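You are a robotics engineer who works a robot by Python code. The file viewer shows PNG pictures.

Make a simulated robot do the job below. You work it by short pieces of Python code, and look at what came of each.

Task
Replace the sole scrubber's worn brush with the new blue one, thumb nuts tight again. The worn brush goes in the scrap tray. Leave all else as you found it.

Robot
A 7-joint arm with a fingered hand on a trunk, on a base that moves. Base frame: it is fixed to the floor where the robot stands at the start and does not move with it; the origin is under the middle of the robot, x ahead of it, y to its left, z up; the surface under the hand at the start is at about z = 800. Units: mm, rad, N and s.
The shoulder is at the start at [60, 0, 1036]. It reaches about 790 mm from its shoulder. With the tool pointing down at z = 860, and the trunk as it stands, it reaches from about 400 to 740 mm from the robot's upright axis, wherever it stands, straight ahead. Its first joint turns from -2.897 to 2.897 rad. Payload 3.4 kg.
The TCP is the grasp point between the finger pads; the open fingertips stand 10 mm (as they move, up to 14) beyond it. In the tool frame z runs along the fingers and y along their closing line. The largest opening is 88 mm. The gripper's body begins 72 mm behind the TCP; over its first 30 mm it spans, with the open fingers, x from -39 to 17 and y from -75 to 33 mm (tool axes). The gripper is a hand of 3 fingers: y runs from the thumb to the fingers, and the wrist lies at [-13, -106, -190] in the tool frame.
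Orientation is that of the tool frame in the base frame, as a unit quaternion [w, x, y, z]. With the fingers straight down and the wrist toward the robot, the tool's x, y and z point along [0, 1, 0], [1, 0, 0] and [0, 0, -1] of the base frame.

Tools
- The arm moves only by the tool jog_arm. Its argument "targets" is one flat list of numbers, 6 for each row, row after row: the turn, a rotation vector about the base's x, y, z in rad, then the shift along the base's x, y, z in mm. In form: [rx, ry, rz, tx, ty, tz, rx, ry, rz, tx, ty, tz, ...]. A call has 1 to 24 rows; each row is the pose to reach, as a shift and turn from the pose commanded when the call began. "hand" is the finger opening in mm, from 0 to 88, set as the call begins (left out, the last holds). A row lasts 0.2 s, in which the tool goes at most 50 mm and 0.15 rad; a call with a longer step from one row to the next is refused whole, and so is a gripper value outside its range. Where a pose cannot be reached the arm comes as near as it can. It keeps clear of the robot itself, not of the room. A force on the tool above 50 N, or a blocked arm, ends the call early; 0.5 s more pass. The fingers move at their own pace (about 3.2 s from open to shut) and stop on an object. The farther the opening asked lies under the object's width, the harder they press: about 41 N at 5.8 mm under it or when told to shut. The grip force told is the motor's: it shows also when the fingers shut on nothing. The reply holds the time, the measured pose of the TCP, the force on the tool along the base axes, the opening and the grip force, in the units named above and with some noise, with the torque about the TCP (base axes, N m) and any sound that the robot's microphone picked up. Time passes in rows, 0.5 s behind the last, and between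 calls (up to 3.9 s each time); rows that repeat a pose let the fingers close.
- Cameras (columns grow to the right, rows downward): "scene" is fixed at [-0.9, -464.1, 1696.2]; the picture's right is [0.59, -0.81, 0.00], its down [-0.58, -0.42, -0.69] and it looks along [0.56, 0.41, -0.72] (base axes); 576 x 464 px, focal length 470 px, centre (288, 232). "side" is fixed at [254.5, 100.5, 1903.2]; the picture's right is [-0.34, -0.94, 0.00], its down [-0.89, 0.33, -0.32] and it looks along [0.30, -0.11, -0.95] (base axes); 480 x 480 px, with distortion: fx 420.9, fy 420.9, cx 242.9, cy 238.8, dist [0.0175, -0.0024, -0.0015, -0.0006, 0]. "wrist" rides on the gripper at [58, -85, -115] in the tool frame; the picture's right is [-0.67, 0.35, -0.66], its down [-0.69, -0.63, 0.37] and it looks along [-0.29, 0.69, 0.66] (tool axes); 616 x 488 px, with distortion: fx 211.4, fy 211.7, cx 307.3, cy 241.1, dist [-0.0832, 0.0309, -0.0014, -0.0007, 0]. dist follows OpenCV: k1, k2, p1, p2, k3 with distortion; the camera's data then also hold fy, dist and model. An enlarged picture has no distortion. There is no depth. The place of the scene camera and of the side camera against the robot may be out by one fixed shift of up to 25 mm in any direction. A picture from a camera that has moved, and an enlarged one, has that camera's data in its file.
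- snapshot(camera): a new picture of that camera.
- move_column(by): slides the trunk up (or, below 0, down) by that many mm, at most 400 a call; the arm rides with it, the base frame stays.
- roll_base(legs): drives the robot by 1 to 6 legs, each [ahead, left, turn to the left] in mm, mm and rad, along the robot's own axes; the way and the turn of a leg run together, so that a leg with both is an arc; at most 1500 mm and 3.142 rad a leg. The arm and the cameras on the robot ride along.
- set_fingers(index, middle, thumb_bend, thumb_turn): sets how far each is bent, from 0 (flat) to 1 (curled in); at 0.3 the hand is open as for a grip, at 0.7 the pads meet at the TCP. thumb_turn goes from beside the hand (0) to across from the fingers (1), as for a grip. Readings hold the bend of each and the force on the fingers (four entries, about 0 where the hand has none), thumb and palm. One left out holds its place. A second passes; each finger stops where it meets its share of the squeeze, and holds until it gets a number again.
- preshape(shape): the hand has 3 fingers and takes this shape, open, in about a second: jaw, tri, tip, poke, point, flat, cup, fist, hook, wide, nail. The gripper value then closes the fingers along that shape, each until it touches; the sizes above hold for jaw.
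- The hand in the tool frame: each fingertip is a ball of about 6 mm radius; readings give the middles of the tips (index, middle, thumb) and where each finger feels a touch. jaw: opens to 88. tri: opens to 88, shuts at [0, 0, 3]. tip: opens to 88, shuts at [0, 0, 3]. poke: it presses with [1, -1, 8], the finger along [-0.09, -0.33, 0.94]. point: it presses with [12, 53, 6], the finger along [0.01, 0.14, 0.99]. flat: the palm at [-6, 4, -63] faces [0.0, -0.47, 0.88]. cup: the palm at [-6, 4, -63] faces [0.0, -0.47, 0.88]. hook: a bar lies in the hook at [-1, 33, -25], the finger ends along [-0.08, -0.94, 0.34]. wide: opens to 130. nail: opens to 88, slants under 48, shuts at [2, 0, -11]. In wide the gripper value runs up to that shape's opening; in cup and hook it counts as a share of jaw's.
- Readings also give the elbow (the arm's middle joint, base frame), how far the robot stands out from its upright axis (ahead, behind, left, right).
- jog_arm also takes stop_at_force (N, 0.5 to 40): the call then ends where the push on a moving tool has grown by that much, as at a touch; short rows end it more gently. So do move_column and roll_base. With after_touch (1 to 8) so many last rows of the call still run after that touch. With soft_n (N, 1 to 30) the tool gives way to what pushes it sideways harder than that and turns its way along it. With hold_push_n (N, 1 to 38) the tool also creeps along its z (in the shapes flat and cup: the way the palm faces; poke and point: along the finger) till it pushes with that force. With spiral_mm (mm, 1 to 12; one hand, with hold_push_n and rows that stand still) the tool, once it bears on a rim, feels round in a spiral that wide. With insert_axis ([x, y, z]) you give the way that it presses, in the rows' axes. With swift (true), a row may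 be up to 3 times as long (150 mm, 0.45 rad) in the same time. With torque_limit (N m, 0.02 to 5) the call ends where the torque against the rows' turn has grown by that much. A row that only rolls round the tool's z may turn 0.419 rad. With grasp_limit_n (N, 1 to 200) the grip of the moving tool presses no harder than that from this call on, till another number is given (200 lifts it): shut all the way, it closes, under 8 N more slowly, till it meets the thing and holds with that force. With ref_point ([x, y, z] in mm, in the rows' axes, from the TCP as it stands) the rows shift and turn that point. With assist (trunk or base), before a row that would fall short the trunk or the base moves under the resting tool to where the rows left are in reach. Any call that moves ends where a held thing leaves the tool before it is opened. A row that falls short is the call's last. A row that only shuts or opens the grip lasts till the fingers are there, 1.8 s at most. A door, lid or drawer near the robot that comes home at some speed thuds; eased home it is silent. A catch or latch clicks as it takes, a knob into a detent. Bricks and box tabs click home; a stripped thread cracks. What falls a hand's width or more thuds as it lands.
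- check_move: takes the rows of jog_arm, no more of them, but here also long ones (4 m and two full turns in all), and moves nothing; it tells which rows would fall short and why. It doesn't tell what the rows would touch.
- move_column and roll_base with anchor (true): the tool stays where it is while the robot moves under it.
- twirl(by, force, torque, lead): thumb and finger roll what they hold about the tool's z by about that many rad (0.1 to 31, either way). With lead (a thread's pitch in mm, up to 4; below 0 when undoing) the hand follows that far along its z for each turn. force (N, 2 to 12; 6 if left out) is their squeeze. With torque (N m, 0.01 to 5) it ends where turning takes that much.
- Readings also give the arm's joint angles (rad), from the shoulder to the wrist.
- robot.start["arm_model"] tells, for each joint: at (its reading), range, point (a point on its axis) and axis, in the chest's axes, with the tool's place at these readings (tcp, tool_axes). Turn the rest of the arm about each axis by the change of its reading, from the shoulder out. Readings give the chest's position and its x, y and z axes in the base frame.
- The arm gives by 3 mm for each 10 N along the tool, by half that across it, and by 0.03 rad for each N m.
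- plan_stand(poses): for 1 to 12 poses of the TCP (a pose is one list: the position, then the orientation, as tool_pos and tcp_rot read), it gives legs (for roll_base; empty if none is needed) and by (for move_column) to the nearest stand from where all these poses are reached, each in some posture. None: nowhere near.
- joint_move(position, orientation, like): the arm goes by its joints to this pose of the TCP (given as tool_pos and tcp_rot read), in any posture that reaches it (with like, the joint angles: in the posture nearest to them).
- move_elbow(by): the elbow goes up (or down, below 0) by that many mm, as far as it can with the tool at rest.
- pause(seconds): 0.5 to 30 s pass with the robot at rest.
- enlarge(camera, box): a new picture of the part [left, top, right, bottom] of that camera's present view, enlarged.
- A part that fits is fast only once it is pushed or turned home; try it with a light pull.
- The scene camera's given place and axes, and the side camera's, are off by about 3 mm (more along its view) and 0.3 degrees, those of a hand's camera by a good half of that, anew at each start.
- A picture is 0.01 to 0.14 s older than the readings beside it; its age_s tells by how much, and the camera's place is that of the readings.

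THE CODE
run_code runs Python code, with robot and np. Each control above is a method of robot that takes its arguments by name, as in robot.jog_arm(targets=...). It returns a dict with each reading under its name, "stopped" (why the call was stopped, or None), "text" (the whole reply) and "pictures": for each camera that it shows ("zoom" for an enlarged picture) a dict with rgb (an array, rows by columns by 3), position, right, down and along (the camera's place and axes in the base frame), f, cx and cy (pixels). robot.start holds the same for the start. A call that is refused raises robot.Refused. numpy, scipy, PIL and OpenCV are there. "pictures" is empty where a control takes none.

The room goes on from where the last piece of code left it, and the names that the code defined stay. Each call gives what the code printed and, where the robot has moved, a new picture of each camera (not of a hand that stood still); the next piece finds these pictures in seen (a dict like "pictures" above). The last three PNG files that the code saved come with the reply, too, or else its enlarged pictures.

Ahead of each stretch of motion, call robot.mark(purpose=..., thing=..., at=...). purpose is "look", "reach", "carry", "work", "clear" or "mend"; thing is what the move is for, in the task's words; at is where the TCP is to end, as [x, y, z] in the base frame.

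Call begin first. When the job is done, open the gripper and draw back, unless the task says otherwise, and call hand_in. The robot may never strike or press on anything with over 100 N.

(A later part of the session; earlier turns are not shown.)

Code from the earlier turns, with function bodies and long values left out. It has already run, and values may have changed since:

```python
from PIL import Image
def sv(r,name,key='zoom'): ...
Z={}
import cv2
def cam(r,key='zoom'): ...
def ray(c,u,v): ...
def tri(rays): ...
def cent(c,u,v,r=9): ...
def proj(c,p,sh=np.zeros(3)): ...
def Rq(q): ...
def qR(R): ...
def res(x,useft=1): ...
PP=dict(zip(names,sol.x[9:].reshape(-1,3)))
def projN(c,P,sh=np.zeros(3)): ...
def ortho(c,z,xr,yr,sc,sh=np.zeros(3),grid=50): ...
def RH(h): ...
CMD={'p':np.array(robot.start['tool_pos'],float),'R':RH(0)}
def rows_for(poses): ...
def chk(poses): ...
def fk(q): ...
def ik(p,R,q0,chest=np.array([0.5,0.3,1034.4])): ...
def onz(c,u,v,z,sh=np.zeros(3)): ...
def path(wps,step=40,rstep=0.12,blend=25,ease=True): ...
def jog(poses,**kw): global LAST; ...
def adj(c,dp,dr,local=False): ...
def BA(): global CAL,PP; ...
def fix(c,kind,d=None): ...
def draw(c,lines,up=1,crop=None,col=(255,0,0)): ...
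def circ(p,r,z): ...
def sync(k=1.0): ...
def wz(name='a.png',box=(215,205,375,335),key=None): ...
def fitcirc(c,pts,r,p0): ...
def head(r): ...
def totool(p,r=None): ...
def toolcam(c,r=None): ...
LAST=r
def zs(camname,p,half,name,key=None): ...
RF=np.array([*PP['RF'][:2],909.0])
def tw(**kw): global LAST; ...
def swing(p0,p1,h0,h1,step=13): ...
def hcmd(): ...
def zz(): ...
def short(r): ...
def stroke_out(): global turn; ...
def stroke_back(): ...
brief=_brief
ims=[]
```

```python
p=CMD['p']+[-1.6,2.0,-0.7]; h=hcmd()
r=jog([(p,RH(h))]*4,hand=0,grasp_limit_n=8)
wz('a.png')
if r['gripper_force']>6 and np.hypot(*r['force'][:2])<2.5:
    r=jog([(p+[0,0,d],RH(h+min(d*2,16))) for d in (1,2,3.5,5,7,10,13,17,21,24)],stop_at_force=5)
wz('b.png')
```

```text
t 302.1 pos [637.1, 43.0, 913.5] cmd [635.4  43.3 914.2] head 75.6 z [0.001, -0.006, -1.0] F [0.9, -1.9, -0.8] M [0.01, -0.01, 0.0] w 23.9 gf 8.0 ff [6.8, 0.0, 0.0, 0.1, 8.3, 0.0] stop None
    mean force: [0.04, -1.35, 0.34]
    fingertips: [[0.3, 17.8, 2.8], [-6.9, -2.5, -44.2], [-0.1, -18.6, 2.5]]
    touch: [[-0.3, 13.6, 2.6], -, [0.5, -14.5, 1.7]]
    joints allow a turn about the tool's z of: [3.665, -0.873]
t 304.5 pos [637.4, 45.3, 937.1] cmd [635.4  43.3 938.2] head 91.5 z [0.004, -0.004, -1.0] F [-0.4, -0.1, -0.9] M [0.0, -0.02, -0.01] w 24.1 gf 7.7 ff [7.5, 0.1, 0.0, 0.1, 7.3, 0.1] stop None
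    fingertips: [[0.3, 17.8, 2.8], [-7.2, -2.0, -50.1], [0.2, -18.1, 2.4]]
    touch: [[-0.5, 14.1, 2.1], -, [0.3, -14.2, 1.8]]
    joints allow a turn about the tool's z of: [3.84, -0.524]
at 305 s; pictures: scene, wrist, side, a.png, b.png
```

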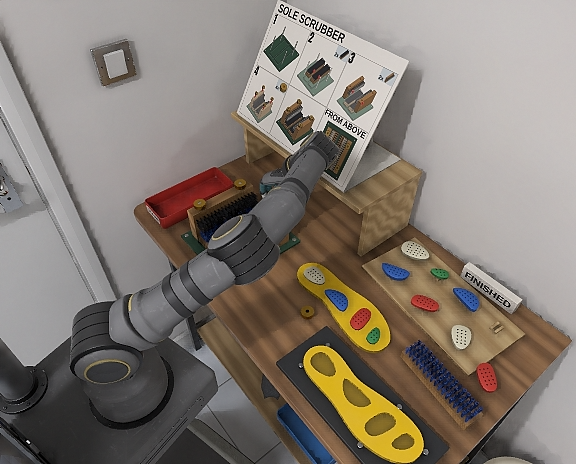

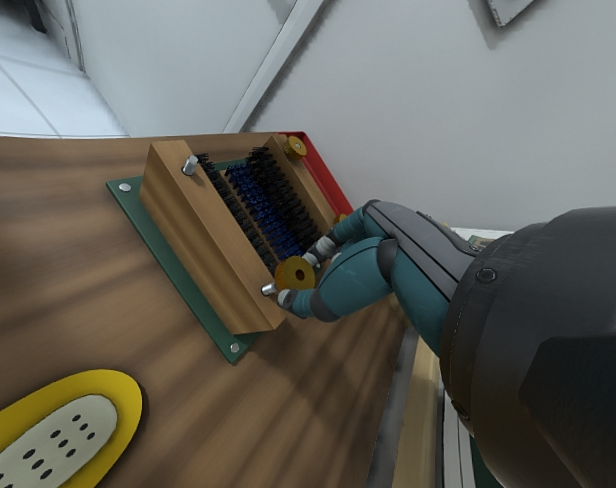

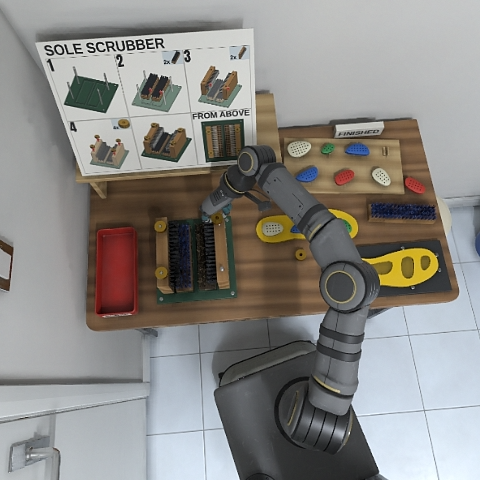

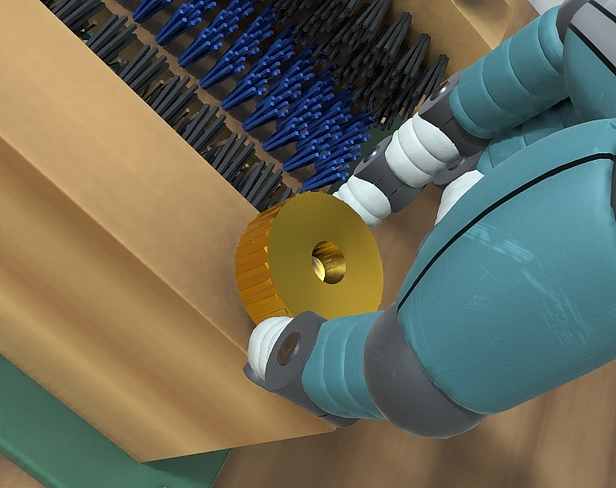

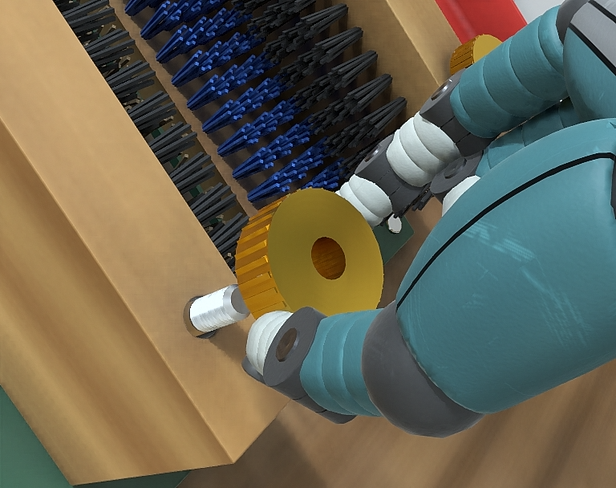

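```python
sync(0.8)
B=np.array([447,-120,814.])
robot.mark(purpose='carry',thing='far thumb nut',at=B.tolist())
P=path([((620,10,945),RH(88)),((B[0],B[1],890),RH(62)),((B[0],B[1],824),RH(60))],step=40,blend=60); print(len(P))
r=jog(P)
p=CMD['p'].copy()
r=jog([(p+[0,0,-d],RH(60)) for d in (3,6,8,9.5,11,12.5,14,15.5,17)],stop_at_force=2.0)
wz('a.png'); zs('side',B,40,'c.png'); print(r['joint angles'],r['elbow'])
```

```text
10
t 307.4 pos [445.7, -119.2, 825.2] cmd [ 447. -120.  824.] head 60.3 z [0.001, -0.004, -1.0] F [0.0, -0.5, -0.6] M [0.0, -0.01, 0.01] w 22.9 gf 8.2 ff [7.2, 0.0, 0.0, 0.1, 7.3, 0.1] stop None
    fingertips: [[0.3, 17.8, 2.8], [-7.2, -2.0, -50.1], [-0.3, -17.7, 2.8]]
    touch: [[0.3, 13.5, 3.3], -, [-0.5, -14.4, 2.8]]
    joints allow a turn about the tool's z of: [1.047, -2.618]
t 309.6 pos [445.2, -119.5, 812.4] cmd [ 445.2 -119.5  812.4] head 59.8 z [0.0, -0.006, -1.0] F [0.7, 0.4, 1.7] M [0.0, 0.01, 0.01] w 22.9 gf 7.3 ff [7.7, 0.0, 0.0, 0.1, 7.1, 0.0] stop stopped in row 8: the force on the tool changed by as much as was asked; the commanded pose now lies on the row's line, as far along as the tool got
    fingertips: [[0.3, 17.8, 2.8], [-7.2, -2.0, -50.1], [-1.3, -18.3, 2.6]]
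    touch: [[0.2, 13.7, 3.0], -, [-1.3, -14.2, 3.0]]
    joints allow a turn about the tool's z of: [1.047, -2.618]
    stopped in row 8: the force on the tool changed by as much as was asked; the commanded pose now lies on the row's line, as far along as the tool got
[1.669, 0.867, 1.08, 2.135, -0.185, 0.663, -1.623] [156.8, -212.8, 1193.7]
at 310 s; pictures: scene, wrist, side, a.png, c.png
```

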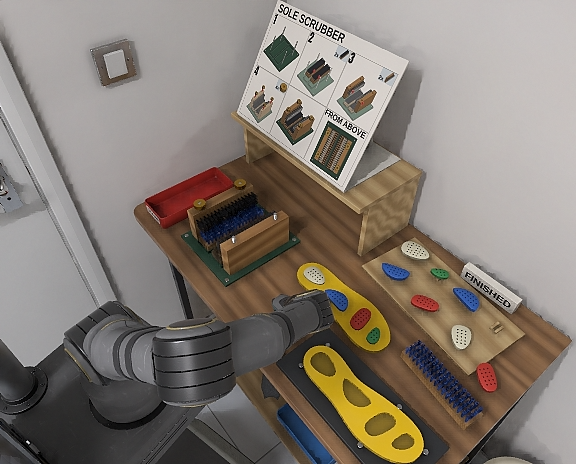

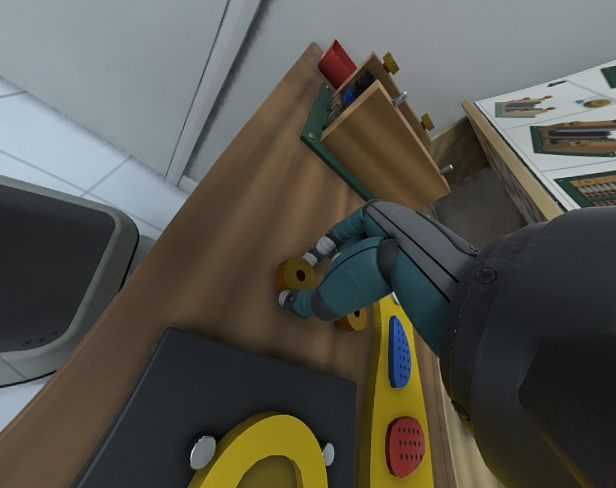

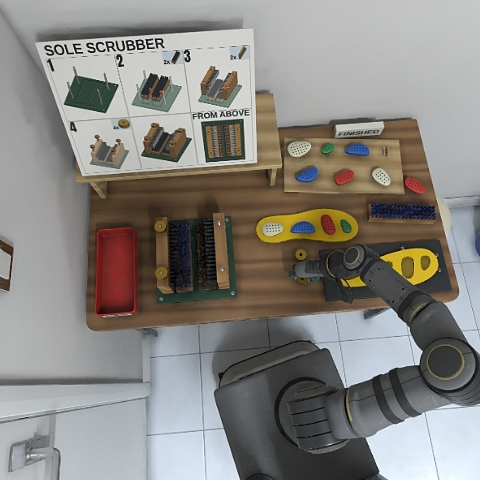

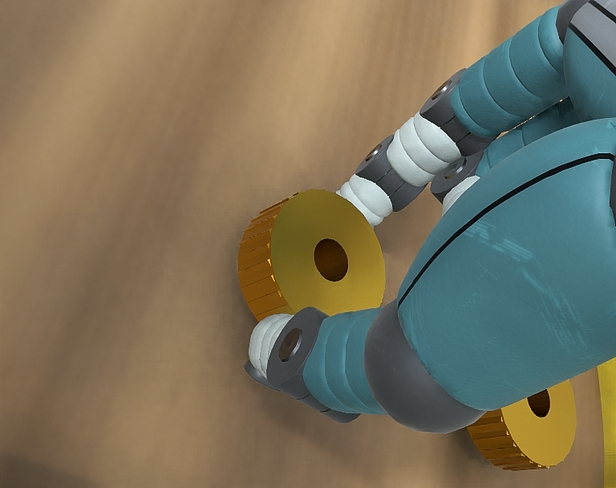

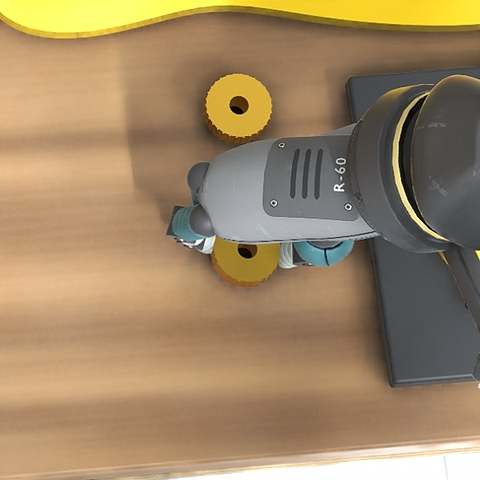

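```python
rB=LAST
O=(PP['LN']+PP['LF']+PP['RN']+PP['RF'])/4; O[2]=0
U=(PP['LF']-PP['LN']+PP['RF']-PP['RN']); U[2]=0; U/=np.linalg.norm(U); V=np.array([-U[1],U[0],0]); EZ=np.array([0,0,1.])
H=np.degrees(np.arctan2(V[1],V[0])); print(O,U,H)
def W(u,v,z): return O+u*U+v*V+z*EZ
def S(p): d=np.array(p)-O; return np.array([d@U,d@V,d[2]])
for n in PP: print(n,S(PP[n]))
def onv(c,u,v,vv):
    o,d=ray(c,u,v); t=(vv-(o-O)@V)/(d@V); return S(o+t*d)
def onu(c,u,v,uu):
    o,d=ray(c,u,v); t=(uu-(o-O)@U)/(d@U); return S(o+t*d)
c=fix(Z['w12'],'w'); vi=(S(PP['tNI'])[1]+S(PP['tFI'])[1])/2
print('tuft roots',[onv(c,u,v,vi) for u,v in [(181,201),(181,245),(181,291),(181,340),(181,390),(181,443)]],'edge',onv(c,219,146,vi),onv(c,226,440,vi))
zs('scene',W(-70,0,840),48,'a.png','c20'); zs('side',W(0,0,850),48,'b.png','s20')
Z['w20']=robot.enlarge(camera='wrist',box=[290,50,470,210]); sv(Z['w20'],'c.png')
```

```text
[595.12 127.55   0.  ] [ 0.96 -0.26  0.  ] 74.72669834909802
A [ -15.69 -282.75  816.28]
LF [ 59.78  72.79 911.38]
LN [-59.65  72.89 911.13]
RF [ 59.71 -72.79 911.39]
RN [-59.83 -72.89 911.71]
bFO [ 90.83 -86.55 807.38]
bNI [-91.26 -58.94 813.88]
bNO [-89.61 -86.65 809.28]
sFR [102.48 -92.96 809.6 ]
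sNL [-102.7    92.65  809.32]
sNR [-102.96  -92.87  809.81]
tFI [ 89.19 -59.08 895.13]
tFO [ 89.41 -86.93 895.06]
tNI [-89.32 -59.26 895.82]
tNO [-89.26 -86.91 895.08]
tuft roots [array([ 82.36, -59.17, 879.19]), array([ 72.08, -59.17, 879.14]), array([ 61.84, -59.17, 879.1 ]), array([ 51.48, -59.17, 879.06]), array([ 41.43, -59.17, 879.02]), array([ 31.32, -59.17, 878.97])] edge [ 89.67 -59.17 895.34] [ 30.27 -59.17 895.28]
at 310 s; pictures: a.png, b.png, c.png
```

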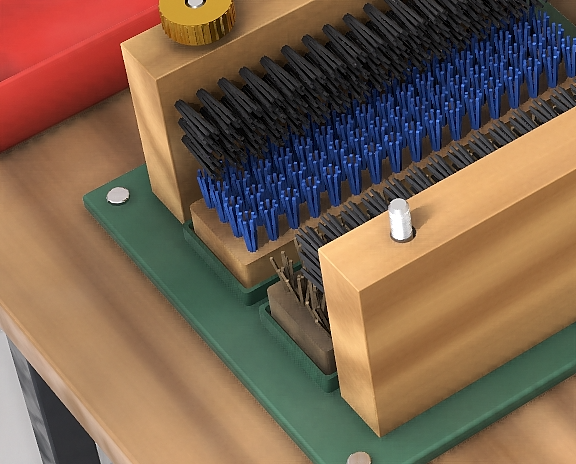

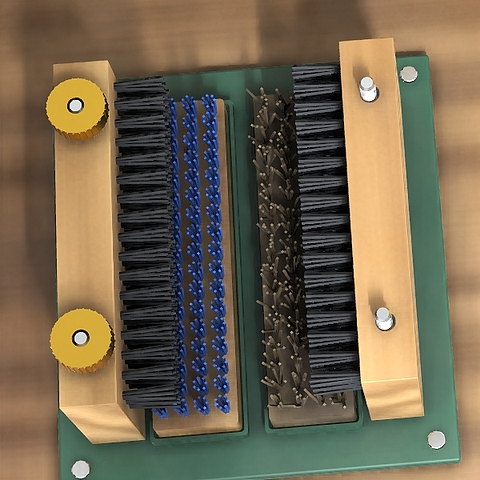

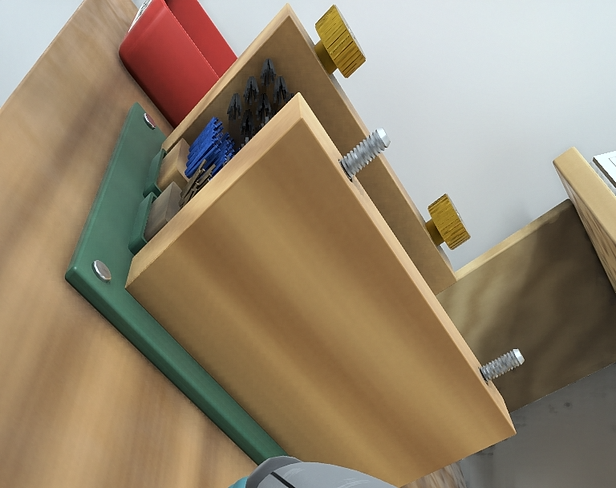

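```python
robot.mark(purpose='clear',thing='far thumb nut',at=[B[0],B[1],880])
r=jog([(CMD['p'],CMD['R'])],hand=42); wz('b.png',key='wB'); rB=LAST
robot.mark(purpose='reach',thing='right side brush',at=W(0,-73,892).tolist())
G=W(0,-73,891.8)
P=path([((CMD['p'][0],CMD['p'][1],900),RH(60)),(W(-20,-120,950),RH(H-3)),(G+[0,0,45],RH(H))],step=40,blend=50)
r=jog(P)
r=robot.preshape(shape='jaw'); LAST=r; brief(r)
wz('a.png',box=(150,140,420,400),key='w21'); zs('side',B,40,'c.png','sB'); print(r['joint angles'],r['elbow'])
```

```text
t 311.1 pos [445.4, -119.2, 812.2] cmd [ 445.2 -119.5  812.4] head 59.8 z [0.0, -0.006, -1.0] F [0.8, 0.4, 0.1] M [0.0, -0.01, 0.0] w 41.7 gf 0.0 ff [0.1, 0.0, 0.1, 0.1, 0.0, 0.0] stop None
    mean force: [0.08, -0.01, 0.25]
    fingertips: [[-0.4, 27.0, 2.9], [-6.4, -2.6, -40.0], [0.9, -27.7, 3.2]]
    joints allow a turn about the tool's z of: [1.047, -2.618]
t 313.7 pos [576.8, 57.5, 935.3] cmd [575.89  57.12 936.8 ] head 74.7 z [0.002, -0.002, -1.0] F [-0.2, -1.0, -0.1] M [-0.04, 0.01, 0.01] w 42.1 gf 0.0 ff [0.1, 0.1, 0.1, 0.0, 0.0, 0.0] stop None
    fingertips: [[-0.4, 27.0, 2.9], [-6.4, -2.6, -40.0], [0.9, -27.7, 3.2]]
    joints allow a turn about the tool's z of: [1.047, -2.094]
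t 314.6 pos [576.7, 57.4, 935.4] cmd [575.89  57.12 936.8 ] head 74.6 z [0.002, -0.0, -1.0] F [0.1, 0.2, 0.0] M [0.03, 0.02, -0.03] w 77.1 gf 0.1 ff [0.0, 0.0, 0.0, 0.1, 0.0, 0.1] stop None
    fingertips: [[5.1, 50.0, 1.8], [-8.7, 42.5, 3.9], [-0.2, -49.4, 1.3]]
[0.993, 0.761, 1.18, 1.721, -0.093, 0.876, -1.264] [276.5, -142.7, 1215.4]
at 315 s; pictures: scene, wrist, side, b.png, a.png, c.png
```

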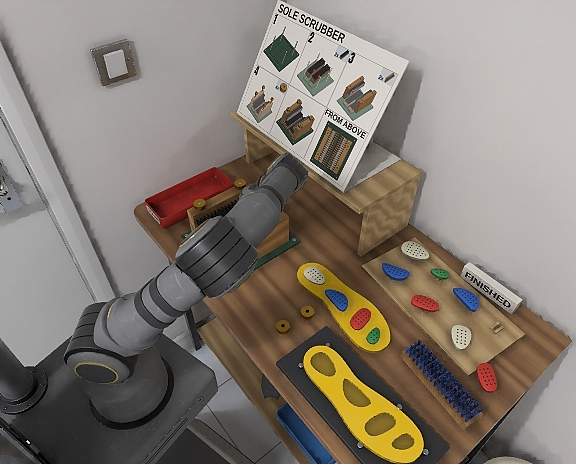

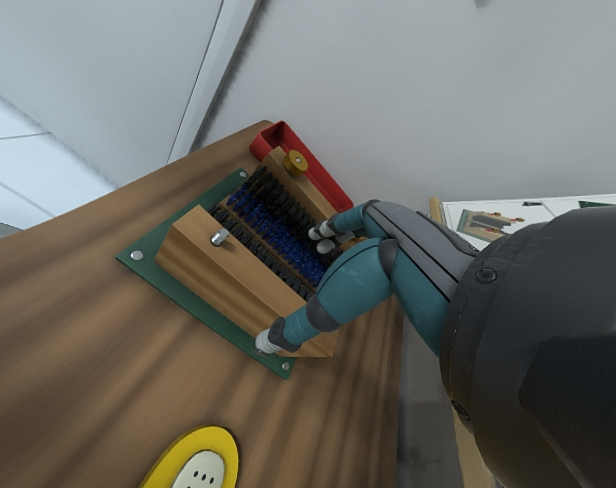

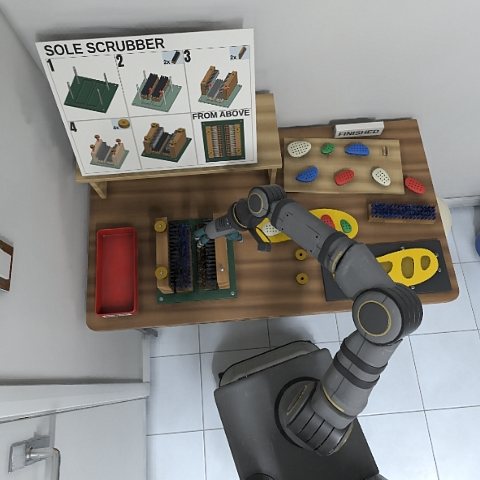

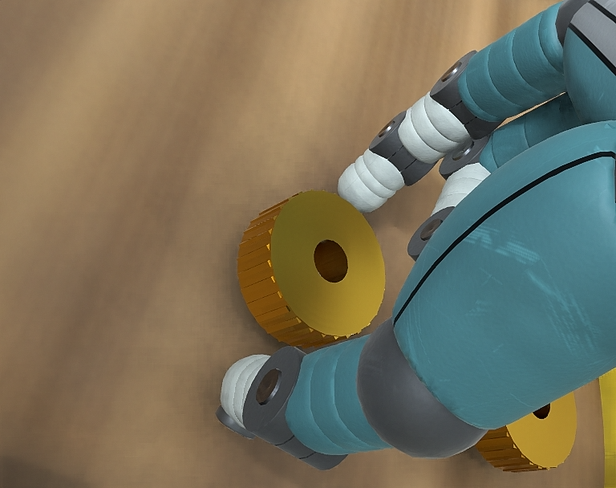

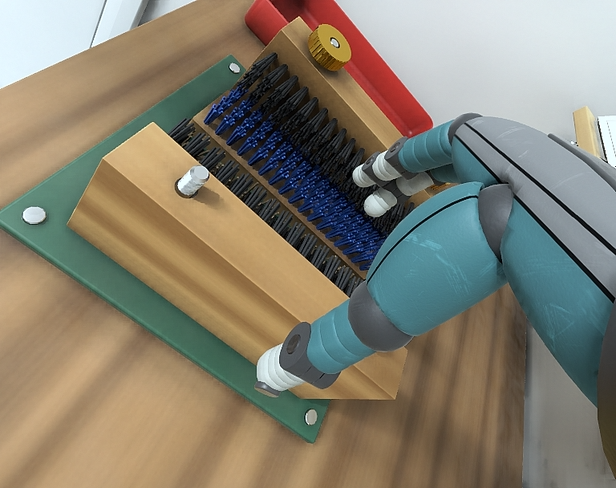

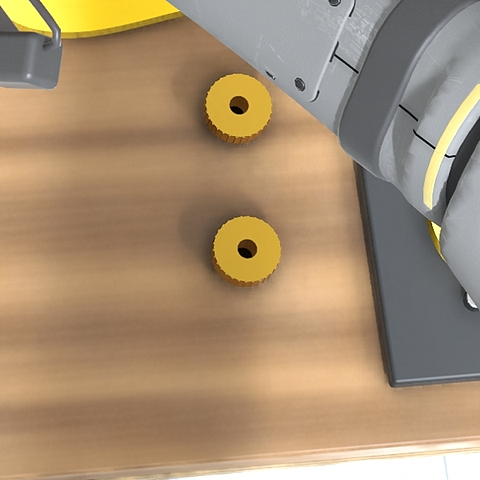

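```python
c=fix(Z['w21'],'w')
for n,uv in dict(RN=(201.5,173),sNR=(34,215),sFR=(311.5,417),sNL=(234,68),LN=(335,42),tNO=(103,158),tNI=(153,122)).items(): print(n,uv,proj(c,PP[n]),S(onz(c,*uv,PP[n][2]))-S(PP[n]))
sync(0.8)
r=jog(path([(G,RH(H))],step=9),hand=42)
wz('a.png',box=(150,140,420,400),key='w22'); zs('side',G,40,'c.png','s22'); wz('b.png')
```

```text
RN (201.5, 173) [199.49 170.39] [ 1.26 -0.32  0.  ]
sNR (34, 215) [ 30.73 213.23] [1.61 0.2  0.  ]
sFR (311.5, 417) [310.87 416.88] [0.48 0.12 0.  ]
sNL (234, 68) [233.8   66.06] [ 1.33 -1.56  0.  ]
LN (335, 42) [334.53  40.71] [ 0.8  -0.65  0.  ]
tNO (103, 158) [ 99.47 155.86] [1.36 0.21 0.  ]
tNI (153, 122) [151.27 118.41] [ 1.58 -0.8   0.  ]
t 317.0 pos [576.6, 56.2, 892.6] cmd [575.89  57.12 891.8 ] head 74.6 z [0.002, -0.0, -1.0] F [-0.5, 0.5, -0.1] M [0.0, -0.03, -0.01] w 42.6 gf 0.1 ff [0.0, 0.0, 0.1, 0.0, 0.0, 0.1] stop None
    fingertips: [[5.2, 27.3, 3.0], [-8.7, 26.8, 3.0], [-0.4, -27.9, 3.3]]
    joints allow a turn about the tool's z of: [1.047, -2.269]
at 317 s; pictures: scene, wrist, side, a.png, c.png, b.png
```

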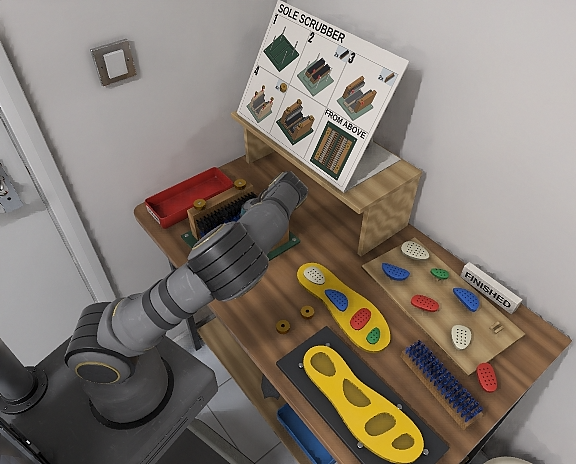

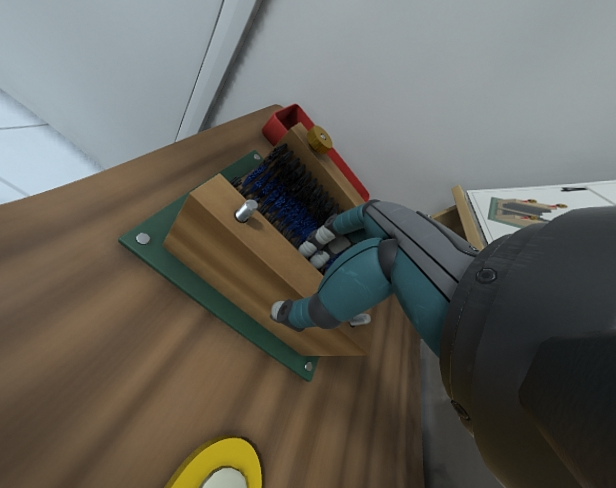

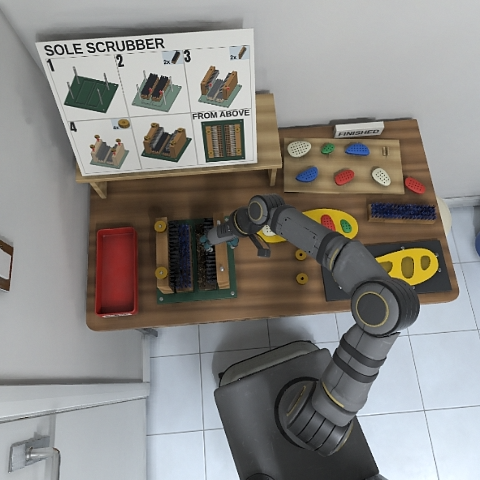

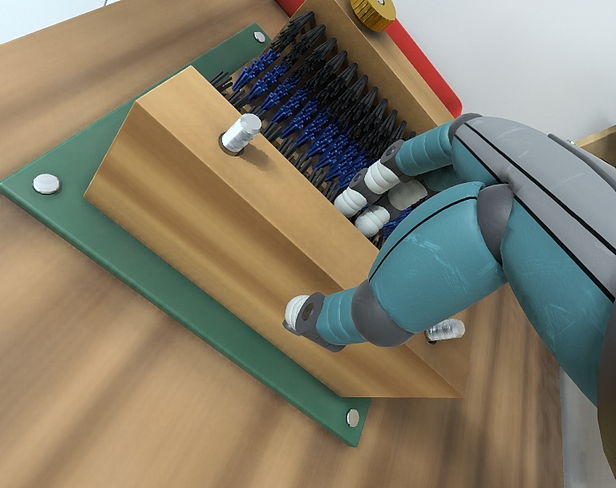

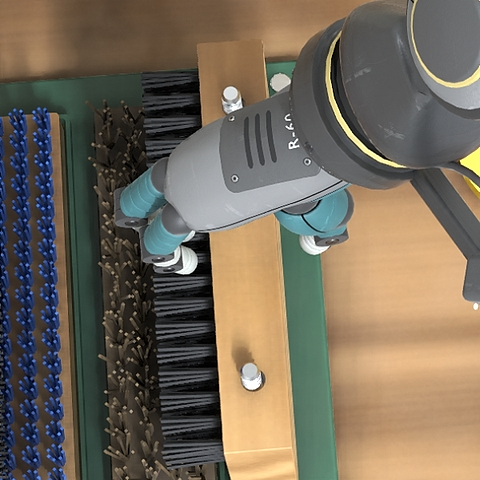

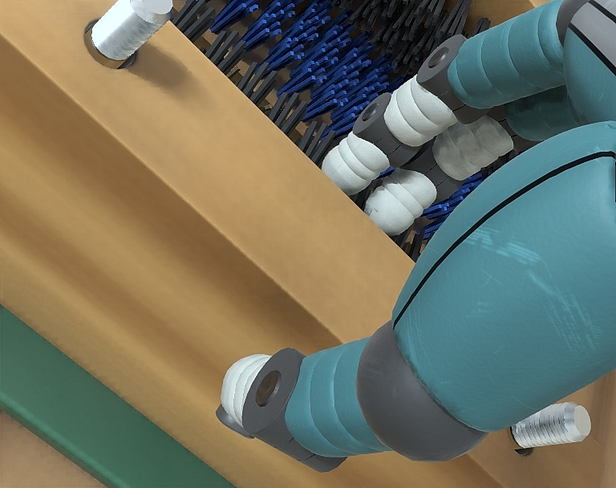

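```python
p=CMD['p']+[0,0.6,-1.3]
r=jog([(p,RH(H))]*5,hand=0,grasp_limit_n=16)
wz('a.png',box=(150,140,420,400),key='w23'); zs('side',G,40,'c.png','s23'); wz('b.png'); rG=LAST
```

```text
t 318.5 pos [576.3, 58.0, 892.1] cmd [575.89  57.72 890.5 ] head 74.8 z [0.003, 0.004, -1.0] F [-0.5, 2.3, 2.6] M [0.08, 0.0, 0.06] w 22.6 gf 16.1 ff [11.6, 6.2, 0.0, 0.1, 14.3, 0.0] stop None
    mean force: [0.25, 1.41, 2.67]
    fingertips: [[5.3, 16.9, 2.8], [-9.0, 18.6, 3.2], [-0.1, -18.3, 1.7]]
    touch: [[4.8, 15.2, 4.7], [-9.2, 13.8, 3.2], [-0.3, -15.0, 2.2]]
    joints allow a turn about the tool's z of: [1.047, -2.269]
at 318 s; pictures: scene, wrist, side, a.png, c.png, b.png
```

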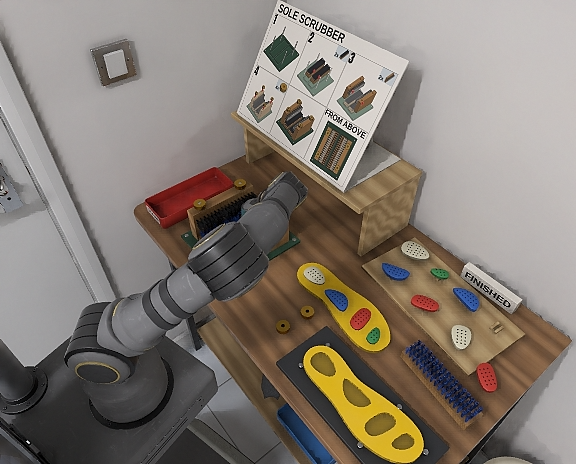

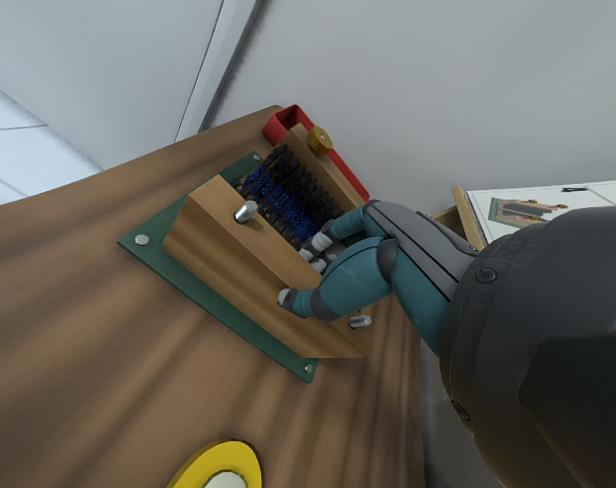

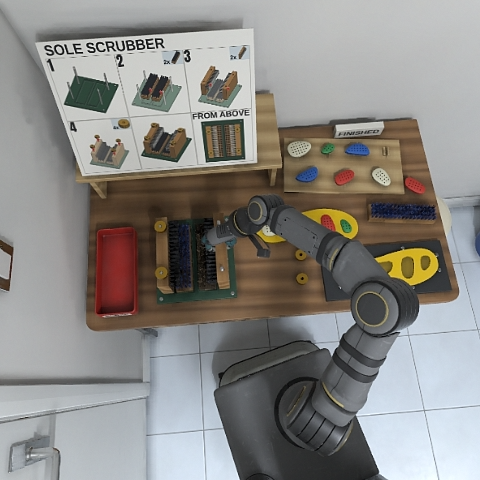

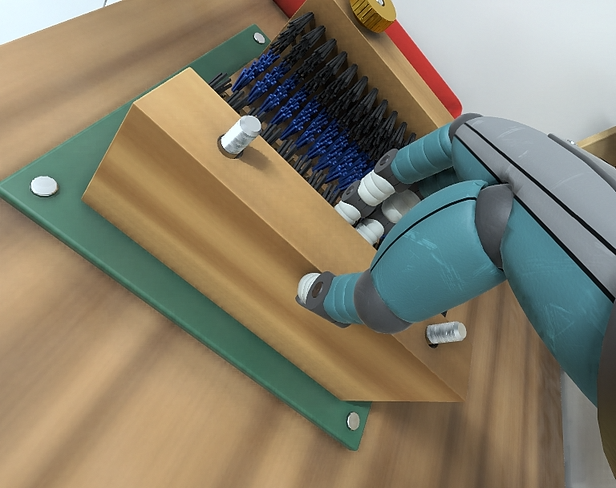

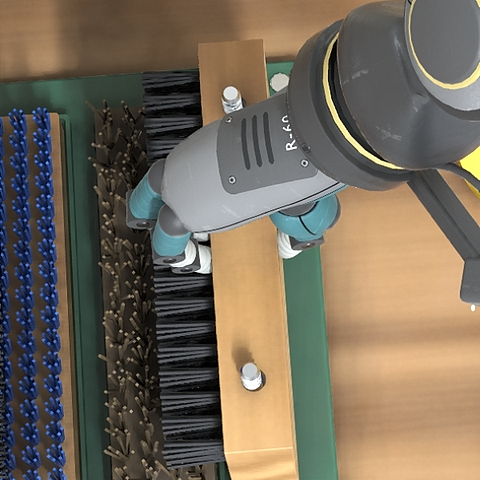

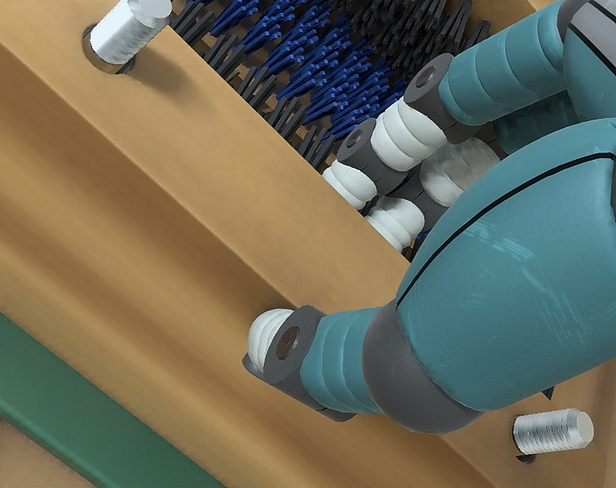

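```python
T=np.array([468.,-38.,884.])
robot.mark(purpose='carry',thing='right side brush',at=T.tolist())
p=CMD['p'].copy()
r=jog([(p+[0,0,d],RH(H)) for d in (2,5,10,18,28,40,52)],stop_at_force=10)
wz('a.png',box=(150,140,420,400),key='w24'); zs('side',G,40,'c.png','s24'); wz('b.png')
```

```text
t 321.2 pos [578.0, 56.9, 941.8] cmd [575.89  57.72 942.5 ] head 74.6 z [0.0, 0.0, -1.0] F [-2.0, -0.4, -8.7] M [-0.02, 0.04, 0.08] w 21.5 gf 16.0 ff [9.4, 5.4, 0.0, 0.0, 14.1, 0.0] stop None
    fingertips: [[5.3, 16.9, 2.8], [-9.9, 18.1, 2.5], [-0.1, -18.3, 1.7]]
    touch: [[5.3, 13.9, 3.2], [-10.6, 14.0, 2.5], [0.2, -14.0, 2.3]]
    joints allow a turn about the tool's z of: [1.047, -1.571]
at 321 s; pictures: scene, wrist, side, a.png, c.png, b.png
```

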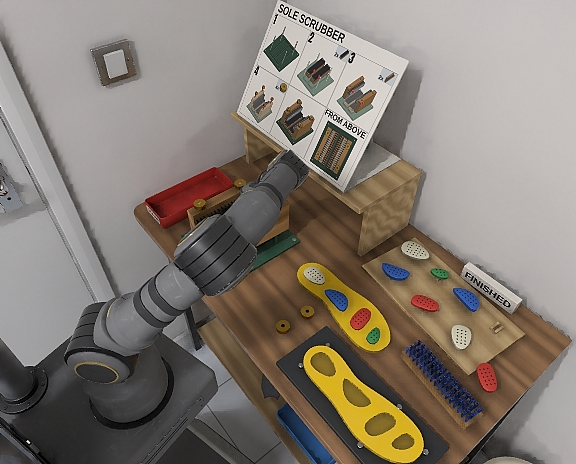

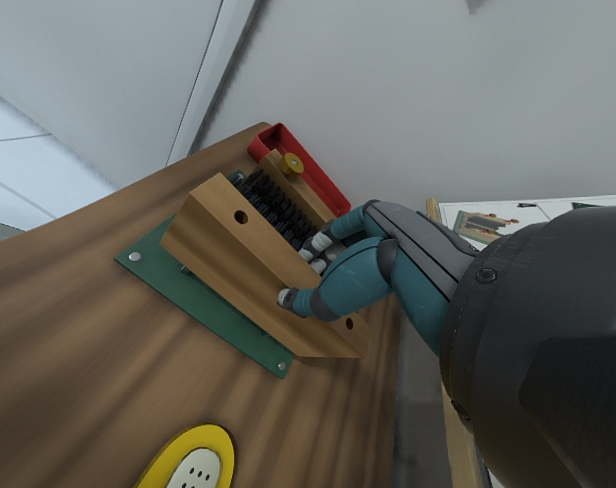

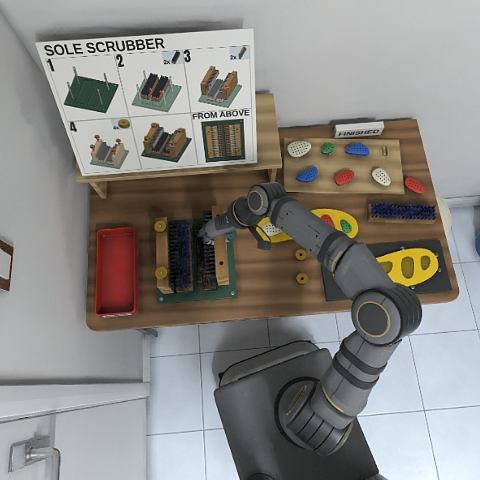

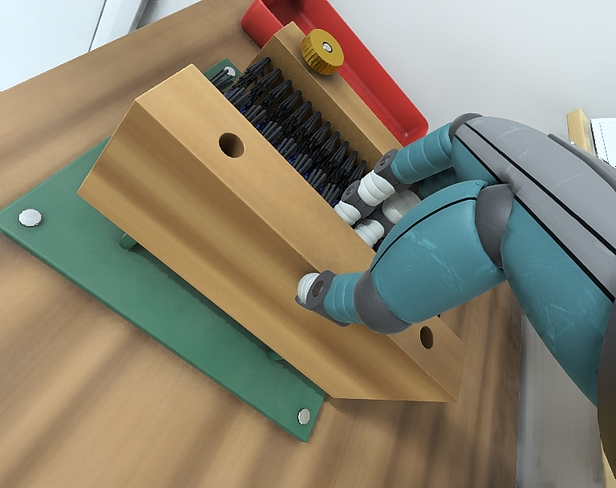

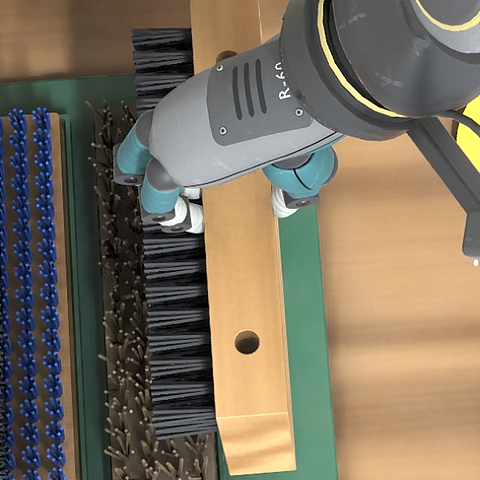

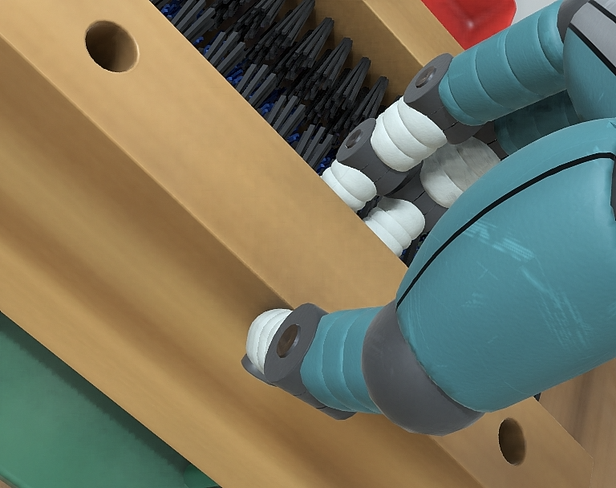

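```python
p=CMD['p'].copy()
r=jog([(p+[dx,dy,d],RH(H)) for dx,dy,d in ((-1.6,0.5,1),(-2.3,0.7,4),(-2.6,0.8,10),(-2.8,0.9,18),(-3.0,1.0,28))],stop_at_force=10)
wz('a.png',box=(150,140,420,400),key='w25'); wz('b.png')
```

```text
t 323.7 pos [573.6, 58.6, 971.0] cmd [572.89  58.72 970.5 ] head 74.6 z [0.002, -0.0, -1.0] F [0.7, 1.1, -3.2] M [0.0, -0.03, -0.01] w 21.5 gf 16.0 ff [9.5, 6.1, 0.0, 0.1, 15.0, 0.0] stop None
    fingertips: [[5.3, 16.9, 2.8], [-9.9, 18.1, 2.5], [-0.1, -18.3, 1.7]]
    touch: [[4.6, 14.1, 4.2], [-9.9, 15.2, 2.7], [-0.2, -14.1, 2.4]]
    joints allow a turn about the tool's z of: [1.047, -1.396]
at 324 s; pictures: scene, wrist, side, a.png, b.png
```

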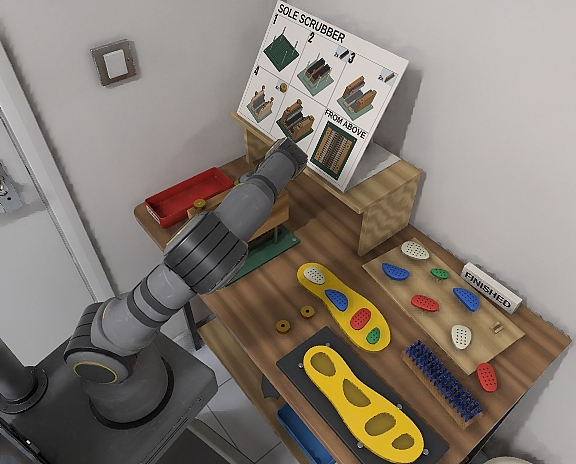

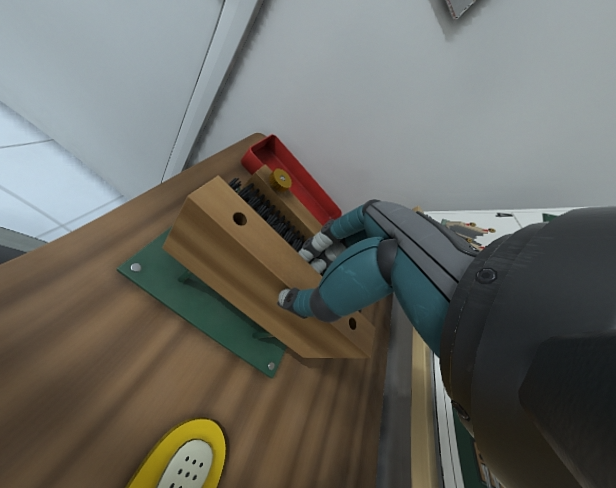

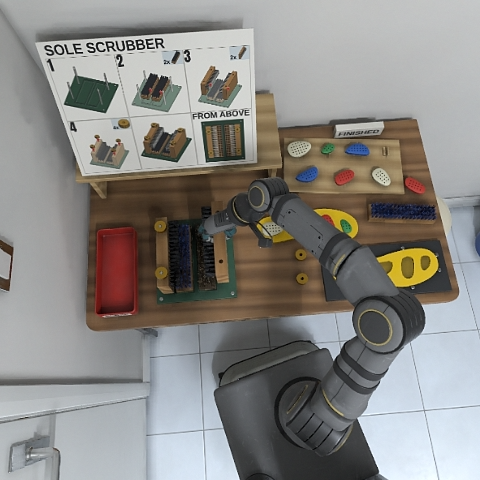

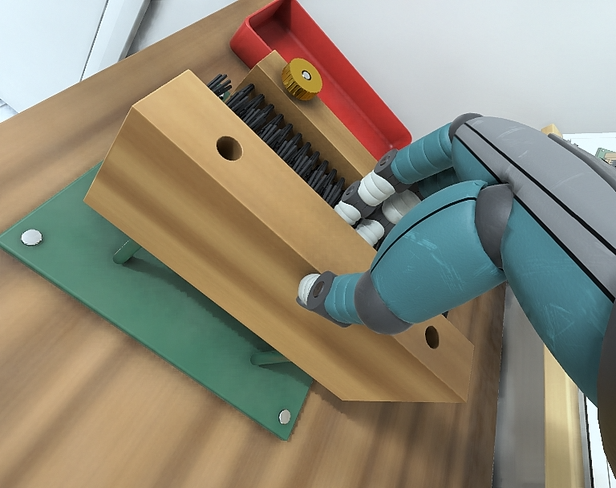

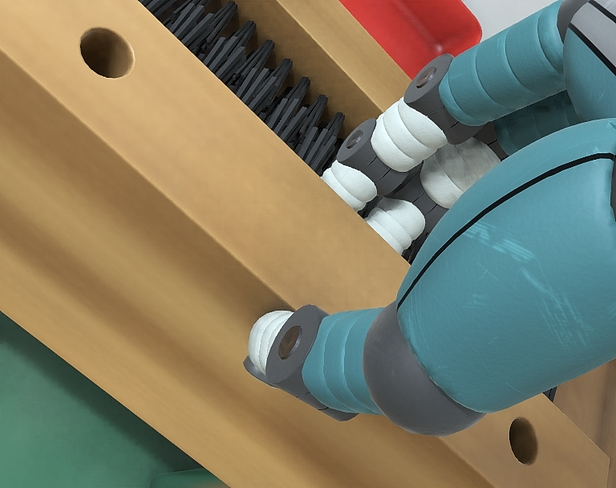

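```python
p=CMD['p'].copy()
r=jog([(p+[dx,dy,d],RH(H)) for dx,dy,d in ((0.3,0,5),(0.8,0,14),(1.0,0,24),(1.0,0,33),(1.0,0,39))],stop_at_force=8)
wz('a.png',box=(150,140,420,400),key='w26'); wz('b.png'); zs('side',G+[0,0,60],48,'c.png','s26'); r26=LAST; print(r['joint angles'])
```

```text
t 325.8 pos [574.7, 59.0, 1009.2] cmd [ 573.89   58.72 1009.5 ] head 74.6 z [0.002, -0.0, -1.0] F [-0.8, -1.5, -2.8] M [-0.07, 0.0, 0.01] w 21.5 gf 15.3 ff [9.5, 5.8, 0.1, 0.0, 15.3, 0.1] stop None
    fingertips: [[5.3, 16.9, 2.8], [-9.9, 18.1, 2.5], [-0.1, -18.3, 1.7]]
    touch: [[4.7, 14.7, 2.9], [-10.5, 14.0, 3.4], [-0.6, -14.0, 1.8]]
    joints allow a turn about the tool's z of: [3.491, -1.222]
[1.042, 0.642, 1.276, 1.623, -0.012, 1.049, -1.215]
at 326 s; pictures: scene, wrist, side, a.png, b.png, c.png
```

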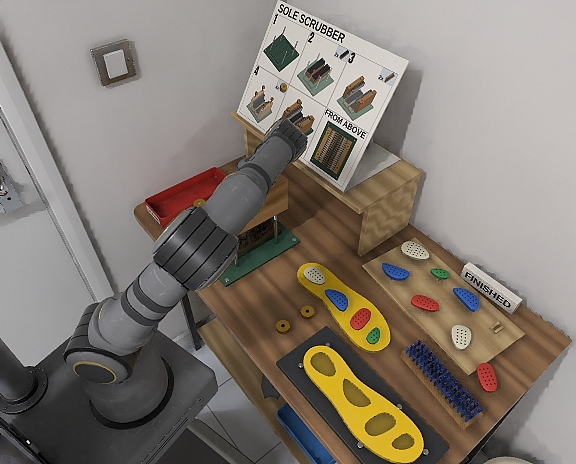

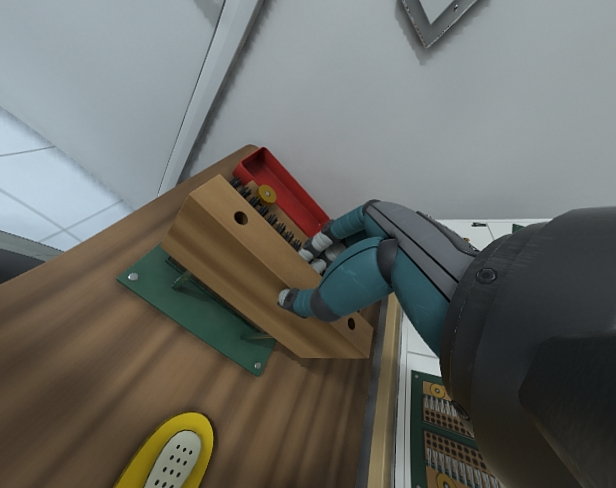

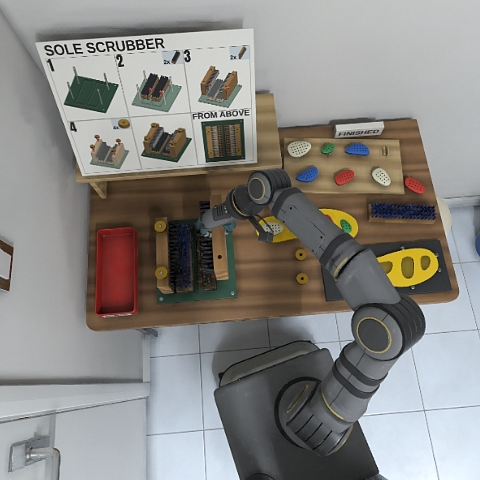

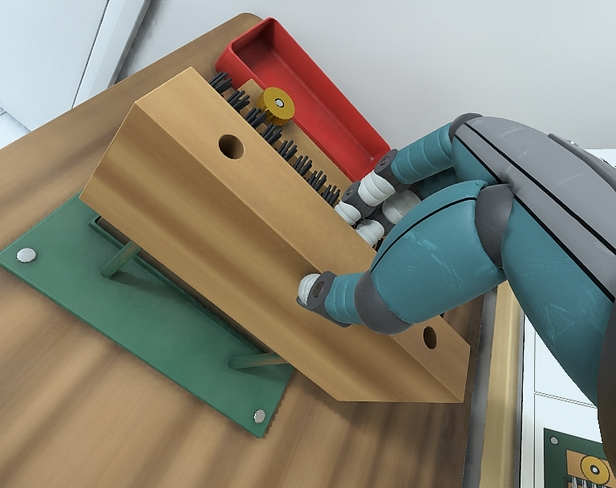

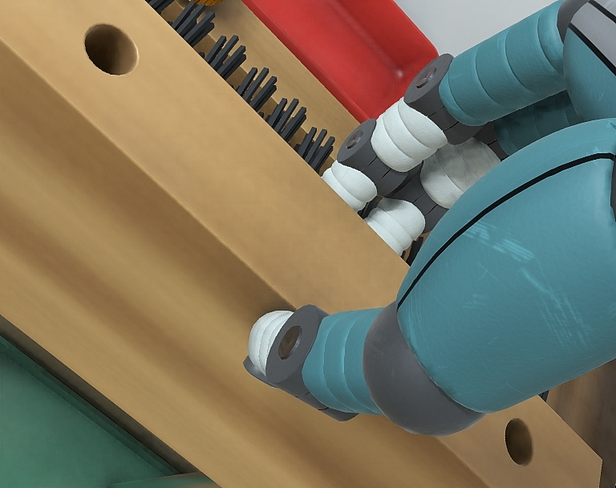

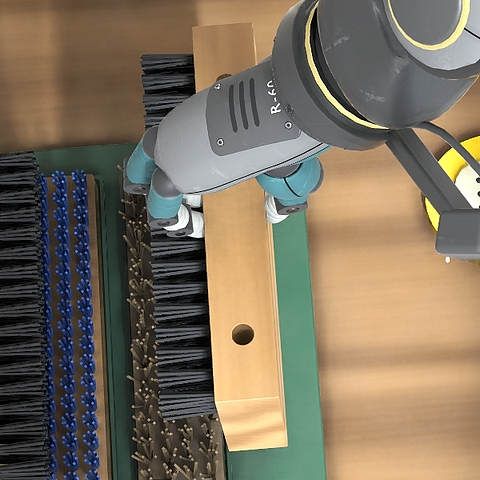

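```python
zs('scene',W(0,-73,900),48,'b.png','c26')
T=np.array([476.,-22.,884.])
robot.mark(purpose='carry',thing='right side brush',at=T.tolist())
P=path([((T[0]+10,T[1],1008),RH(H)),((T[0],T[1],896),RH(H))],step=28,blend=50); print(len(P))
r=jog(P)
p=CMD['p'].copy()
r=jog([(p+[0,0,-d],RH(H)) for d in (3,6,8,10,11.5,13,14.5,16,17.5,19)],stop_at_force=4.0)
wz('a.png',box=(150,140,420,400),key='w27'); zs('side',T-[0,0,40],60,'c.png','s27')
```

```text
10
t 328.2 pos [477.2, -23.3, 898.2] cmd [476. -22. 896.] head 74.6 z [0.002, -0.0, -1.0] F [-0.4, -0.3, -2.6] M [-0.01, 0.0, 0.02] w 21.5 gf 15.9 ff [9.4, 5.9, 0.1, 0.0, 15.2, 0.0] stop None
    fingertips: [[5.3, 16.9, 2.8], [-9.9, 18.1, 2.5], [-0.1, -18.3, 1.7]]
    touch: [[5.3, 13.8, 3.2], [-9.4, 13.6, 2.9], [-0.3, -13.5, 2.7]]
    joints allow a turn about the tool's z of: [1.222, -2.618]
t 330.4 pos [476.5, -24.4, 883.1] cmd [476.5 -24.4 883.1] head 74.6 z [0.002, -0.0, -1.0] F [-0.3, 0.5, -2.4] M [0.02, 0.0, -0.02] w 21.6 gf 15.9 ff [9.1, 6.6, 0.0, 0.1, 16.0, 0.1] stop stopped in row 8: the force on the tool changed by as much as was asked; the commanded pose now lies on the row's line, as far along as the tool got
    fingertips: [[6.0, 17.4, 2.7], [-9.1, 16.9, 2.9], [-0.1, -18.3, 1.7]]
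    touch: [[6.4, 13.3, 3.6], [-9.2, 13.5, 3.1], [0.6, -14.4, 3.1]]
    joints allow a turn about the tool's z of: [1.222, -2.618]
    stopped in row 8: the force on the tool changed by as much as was asked; the commanded pose now lies on the row's line, as far along as the tool got
at 330 s; pictures: scene, wrist, side, b.png, a.png, c.png
```

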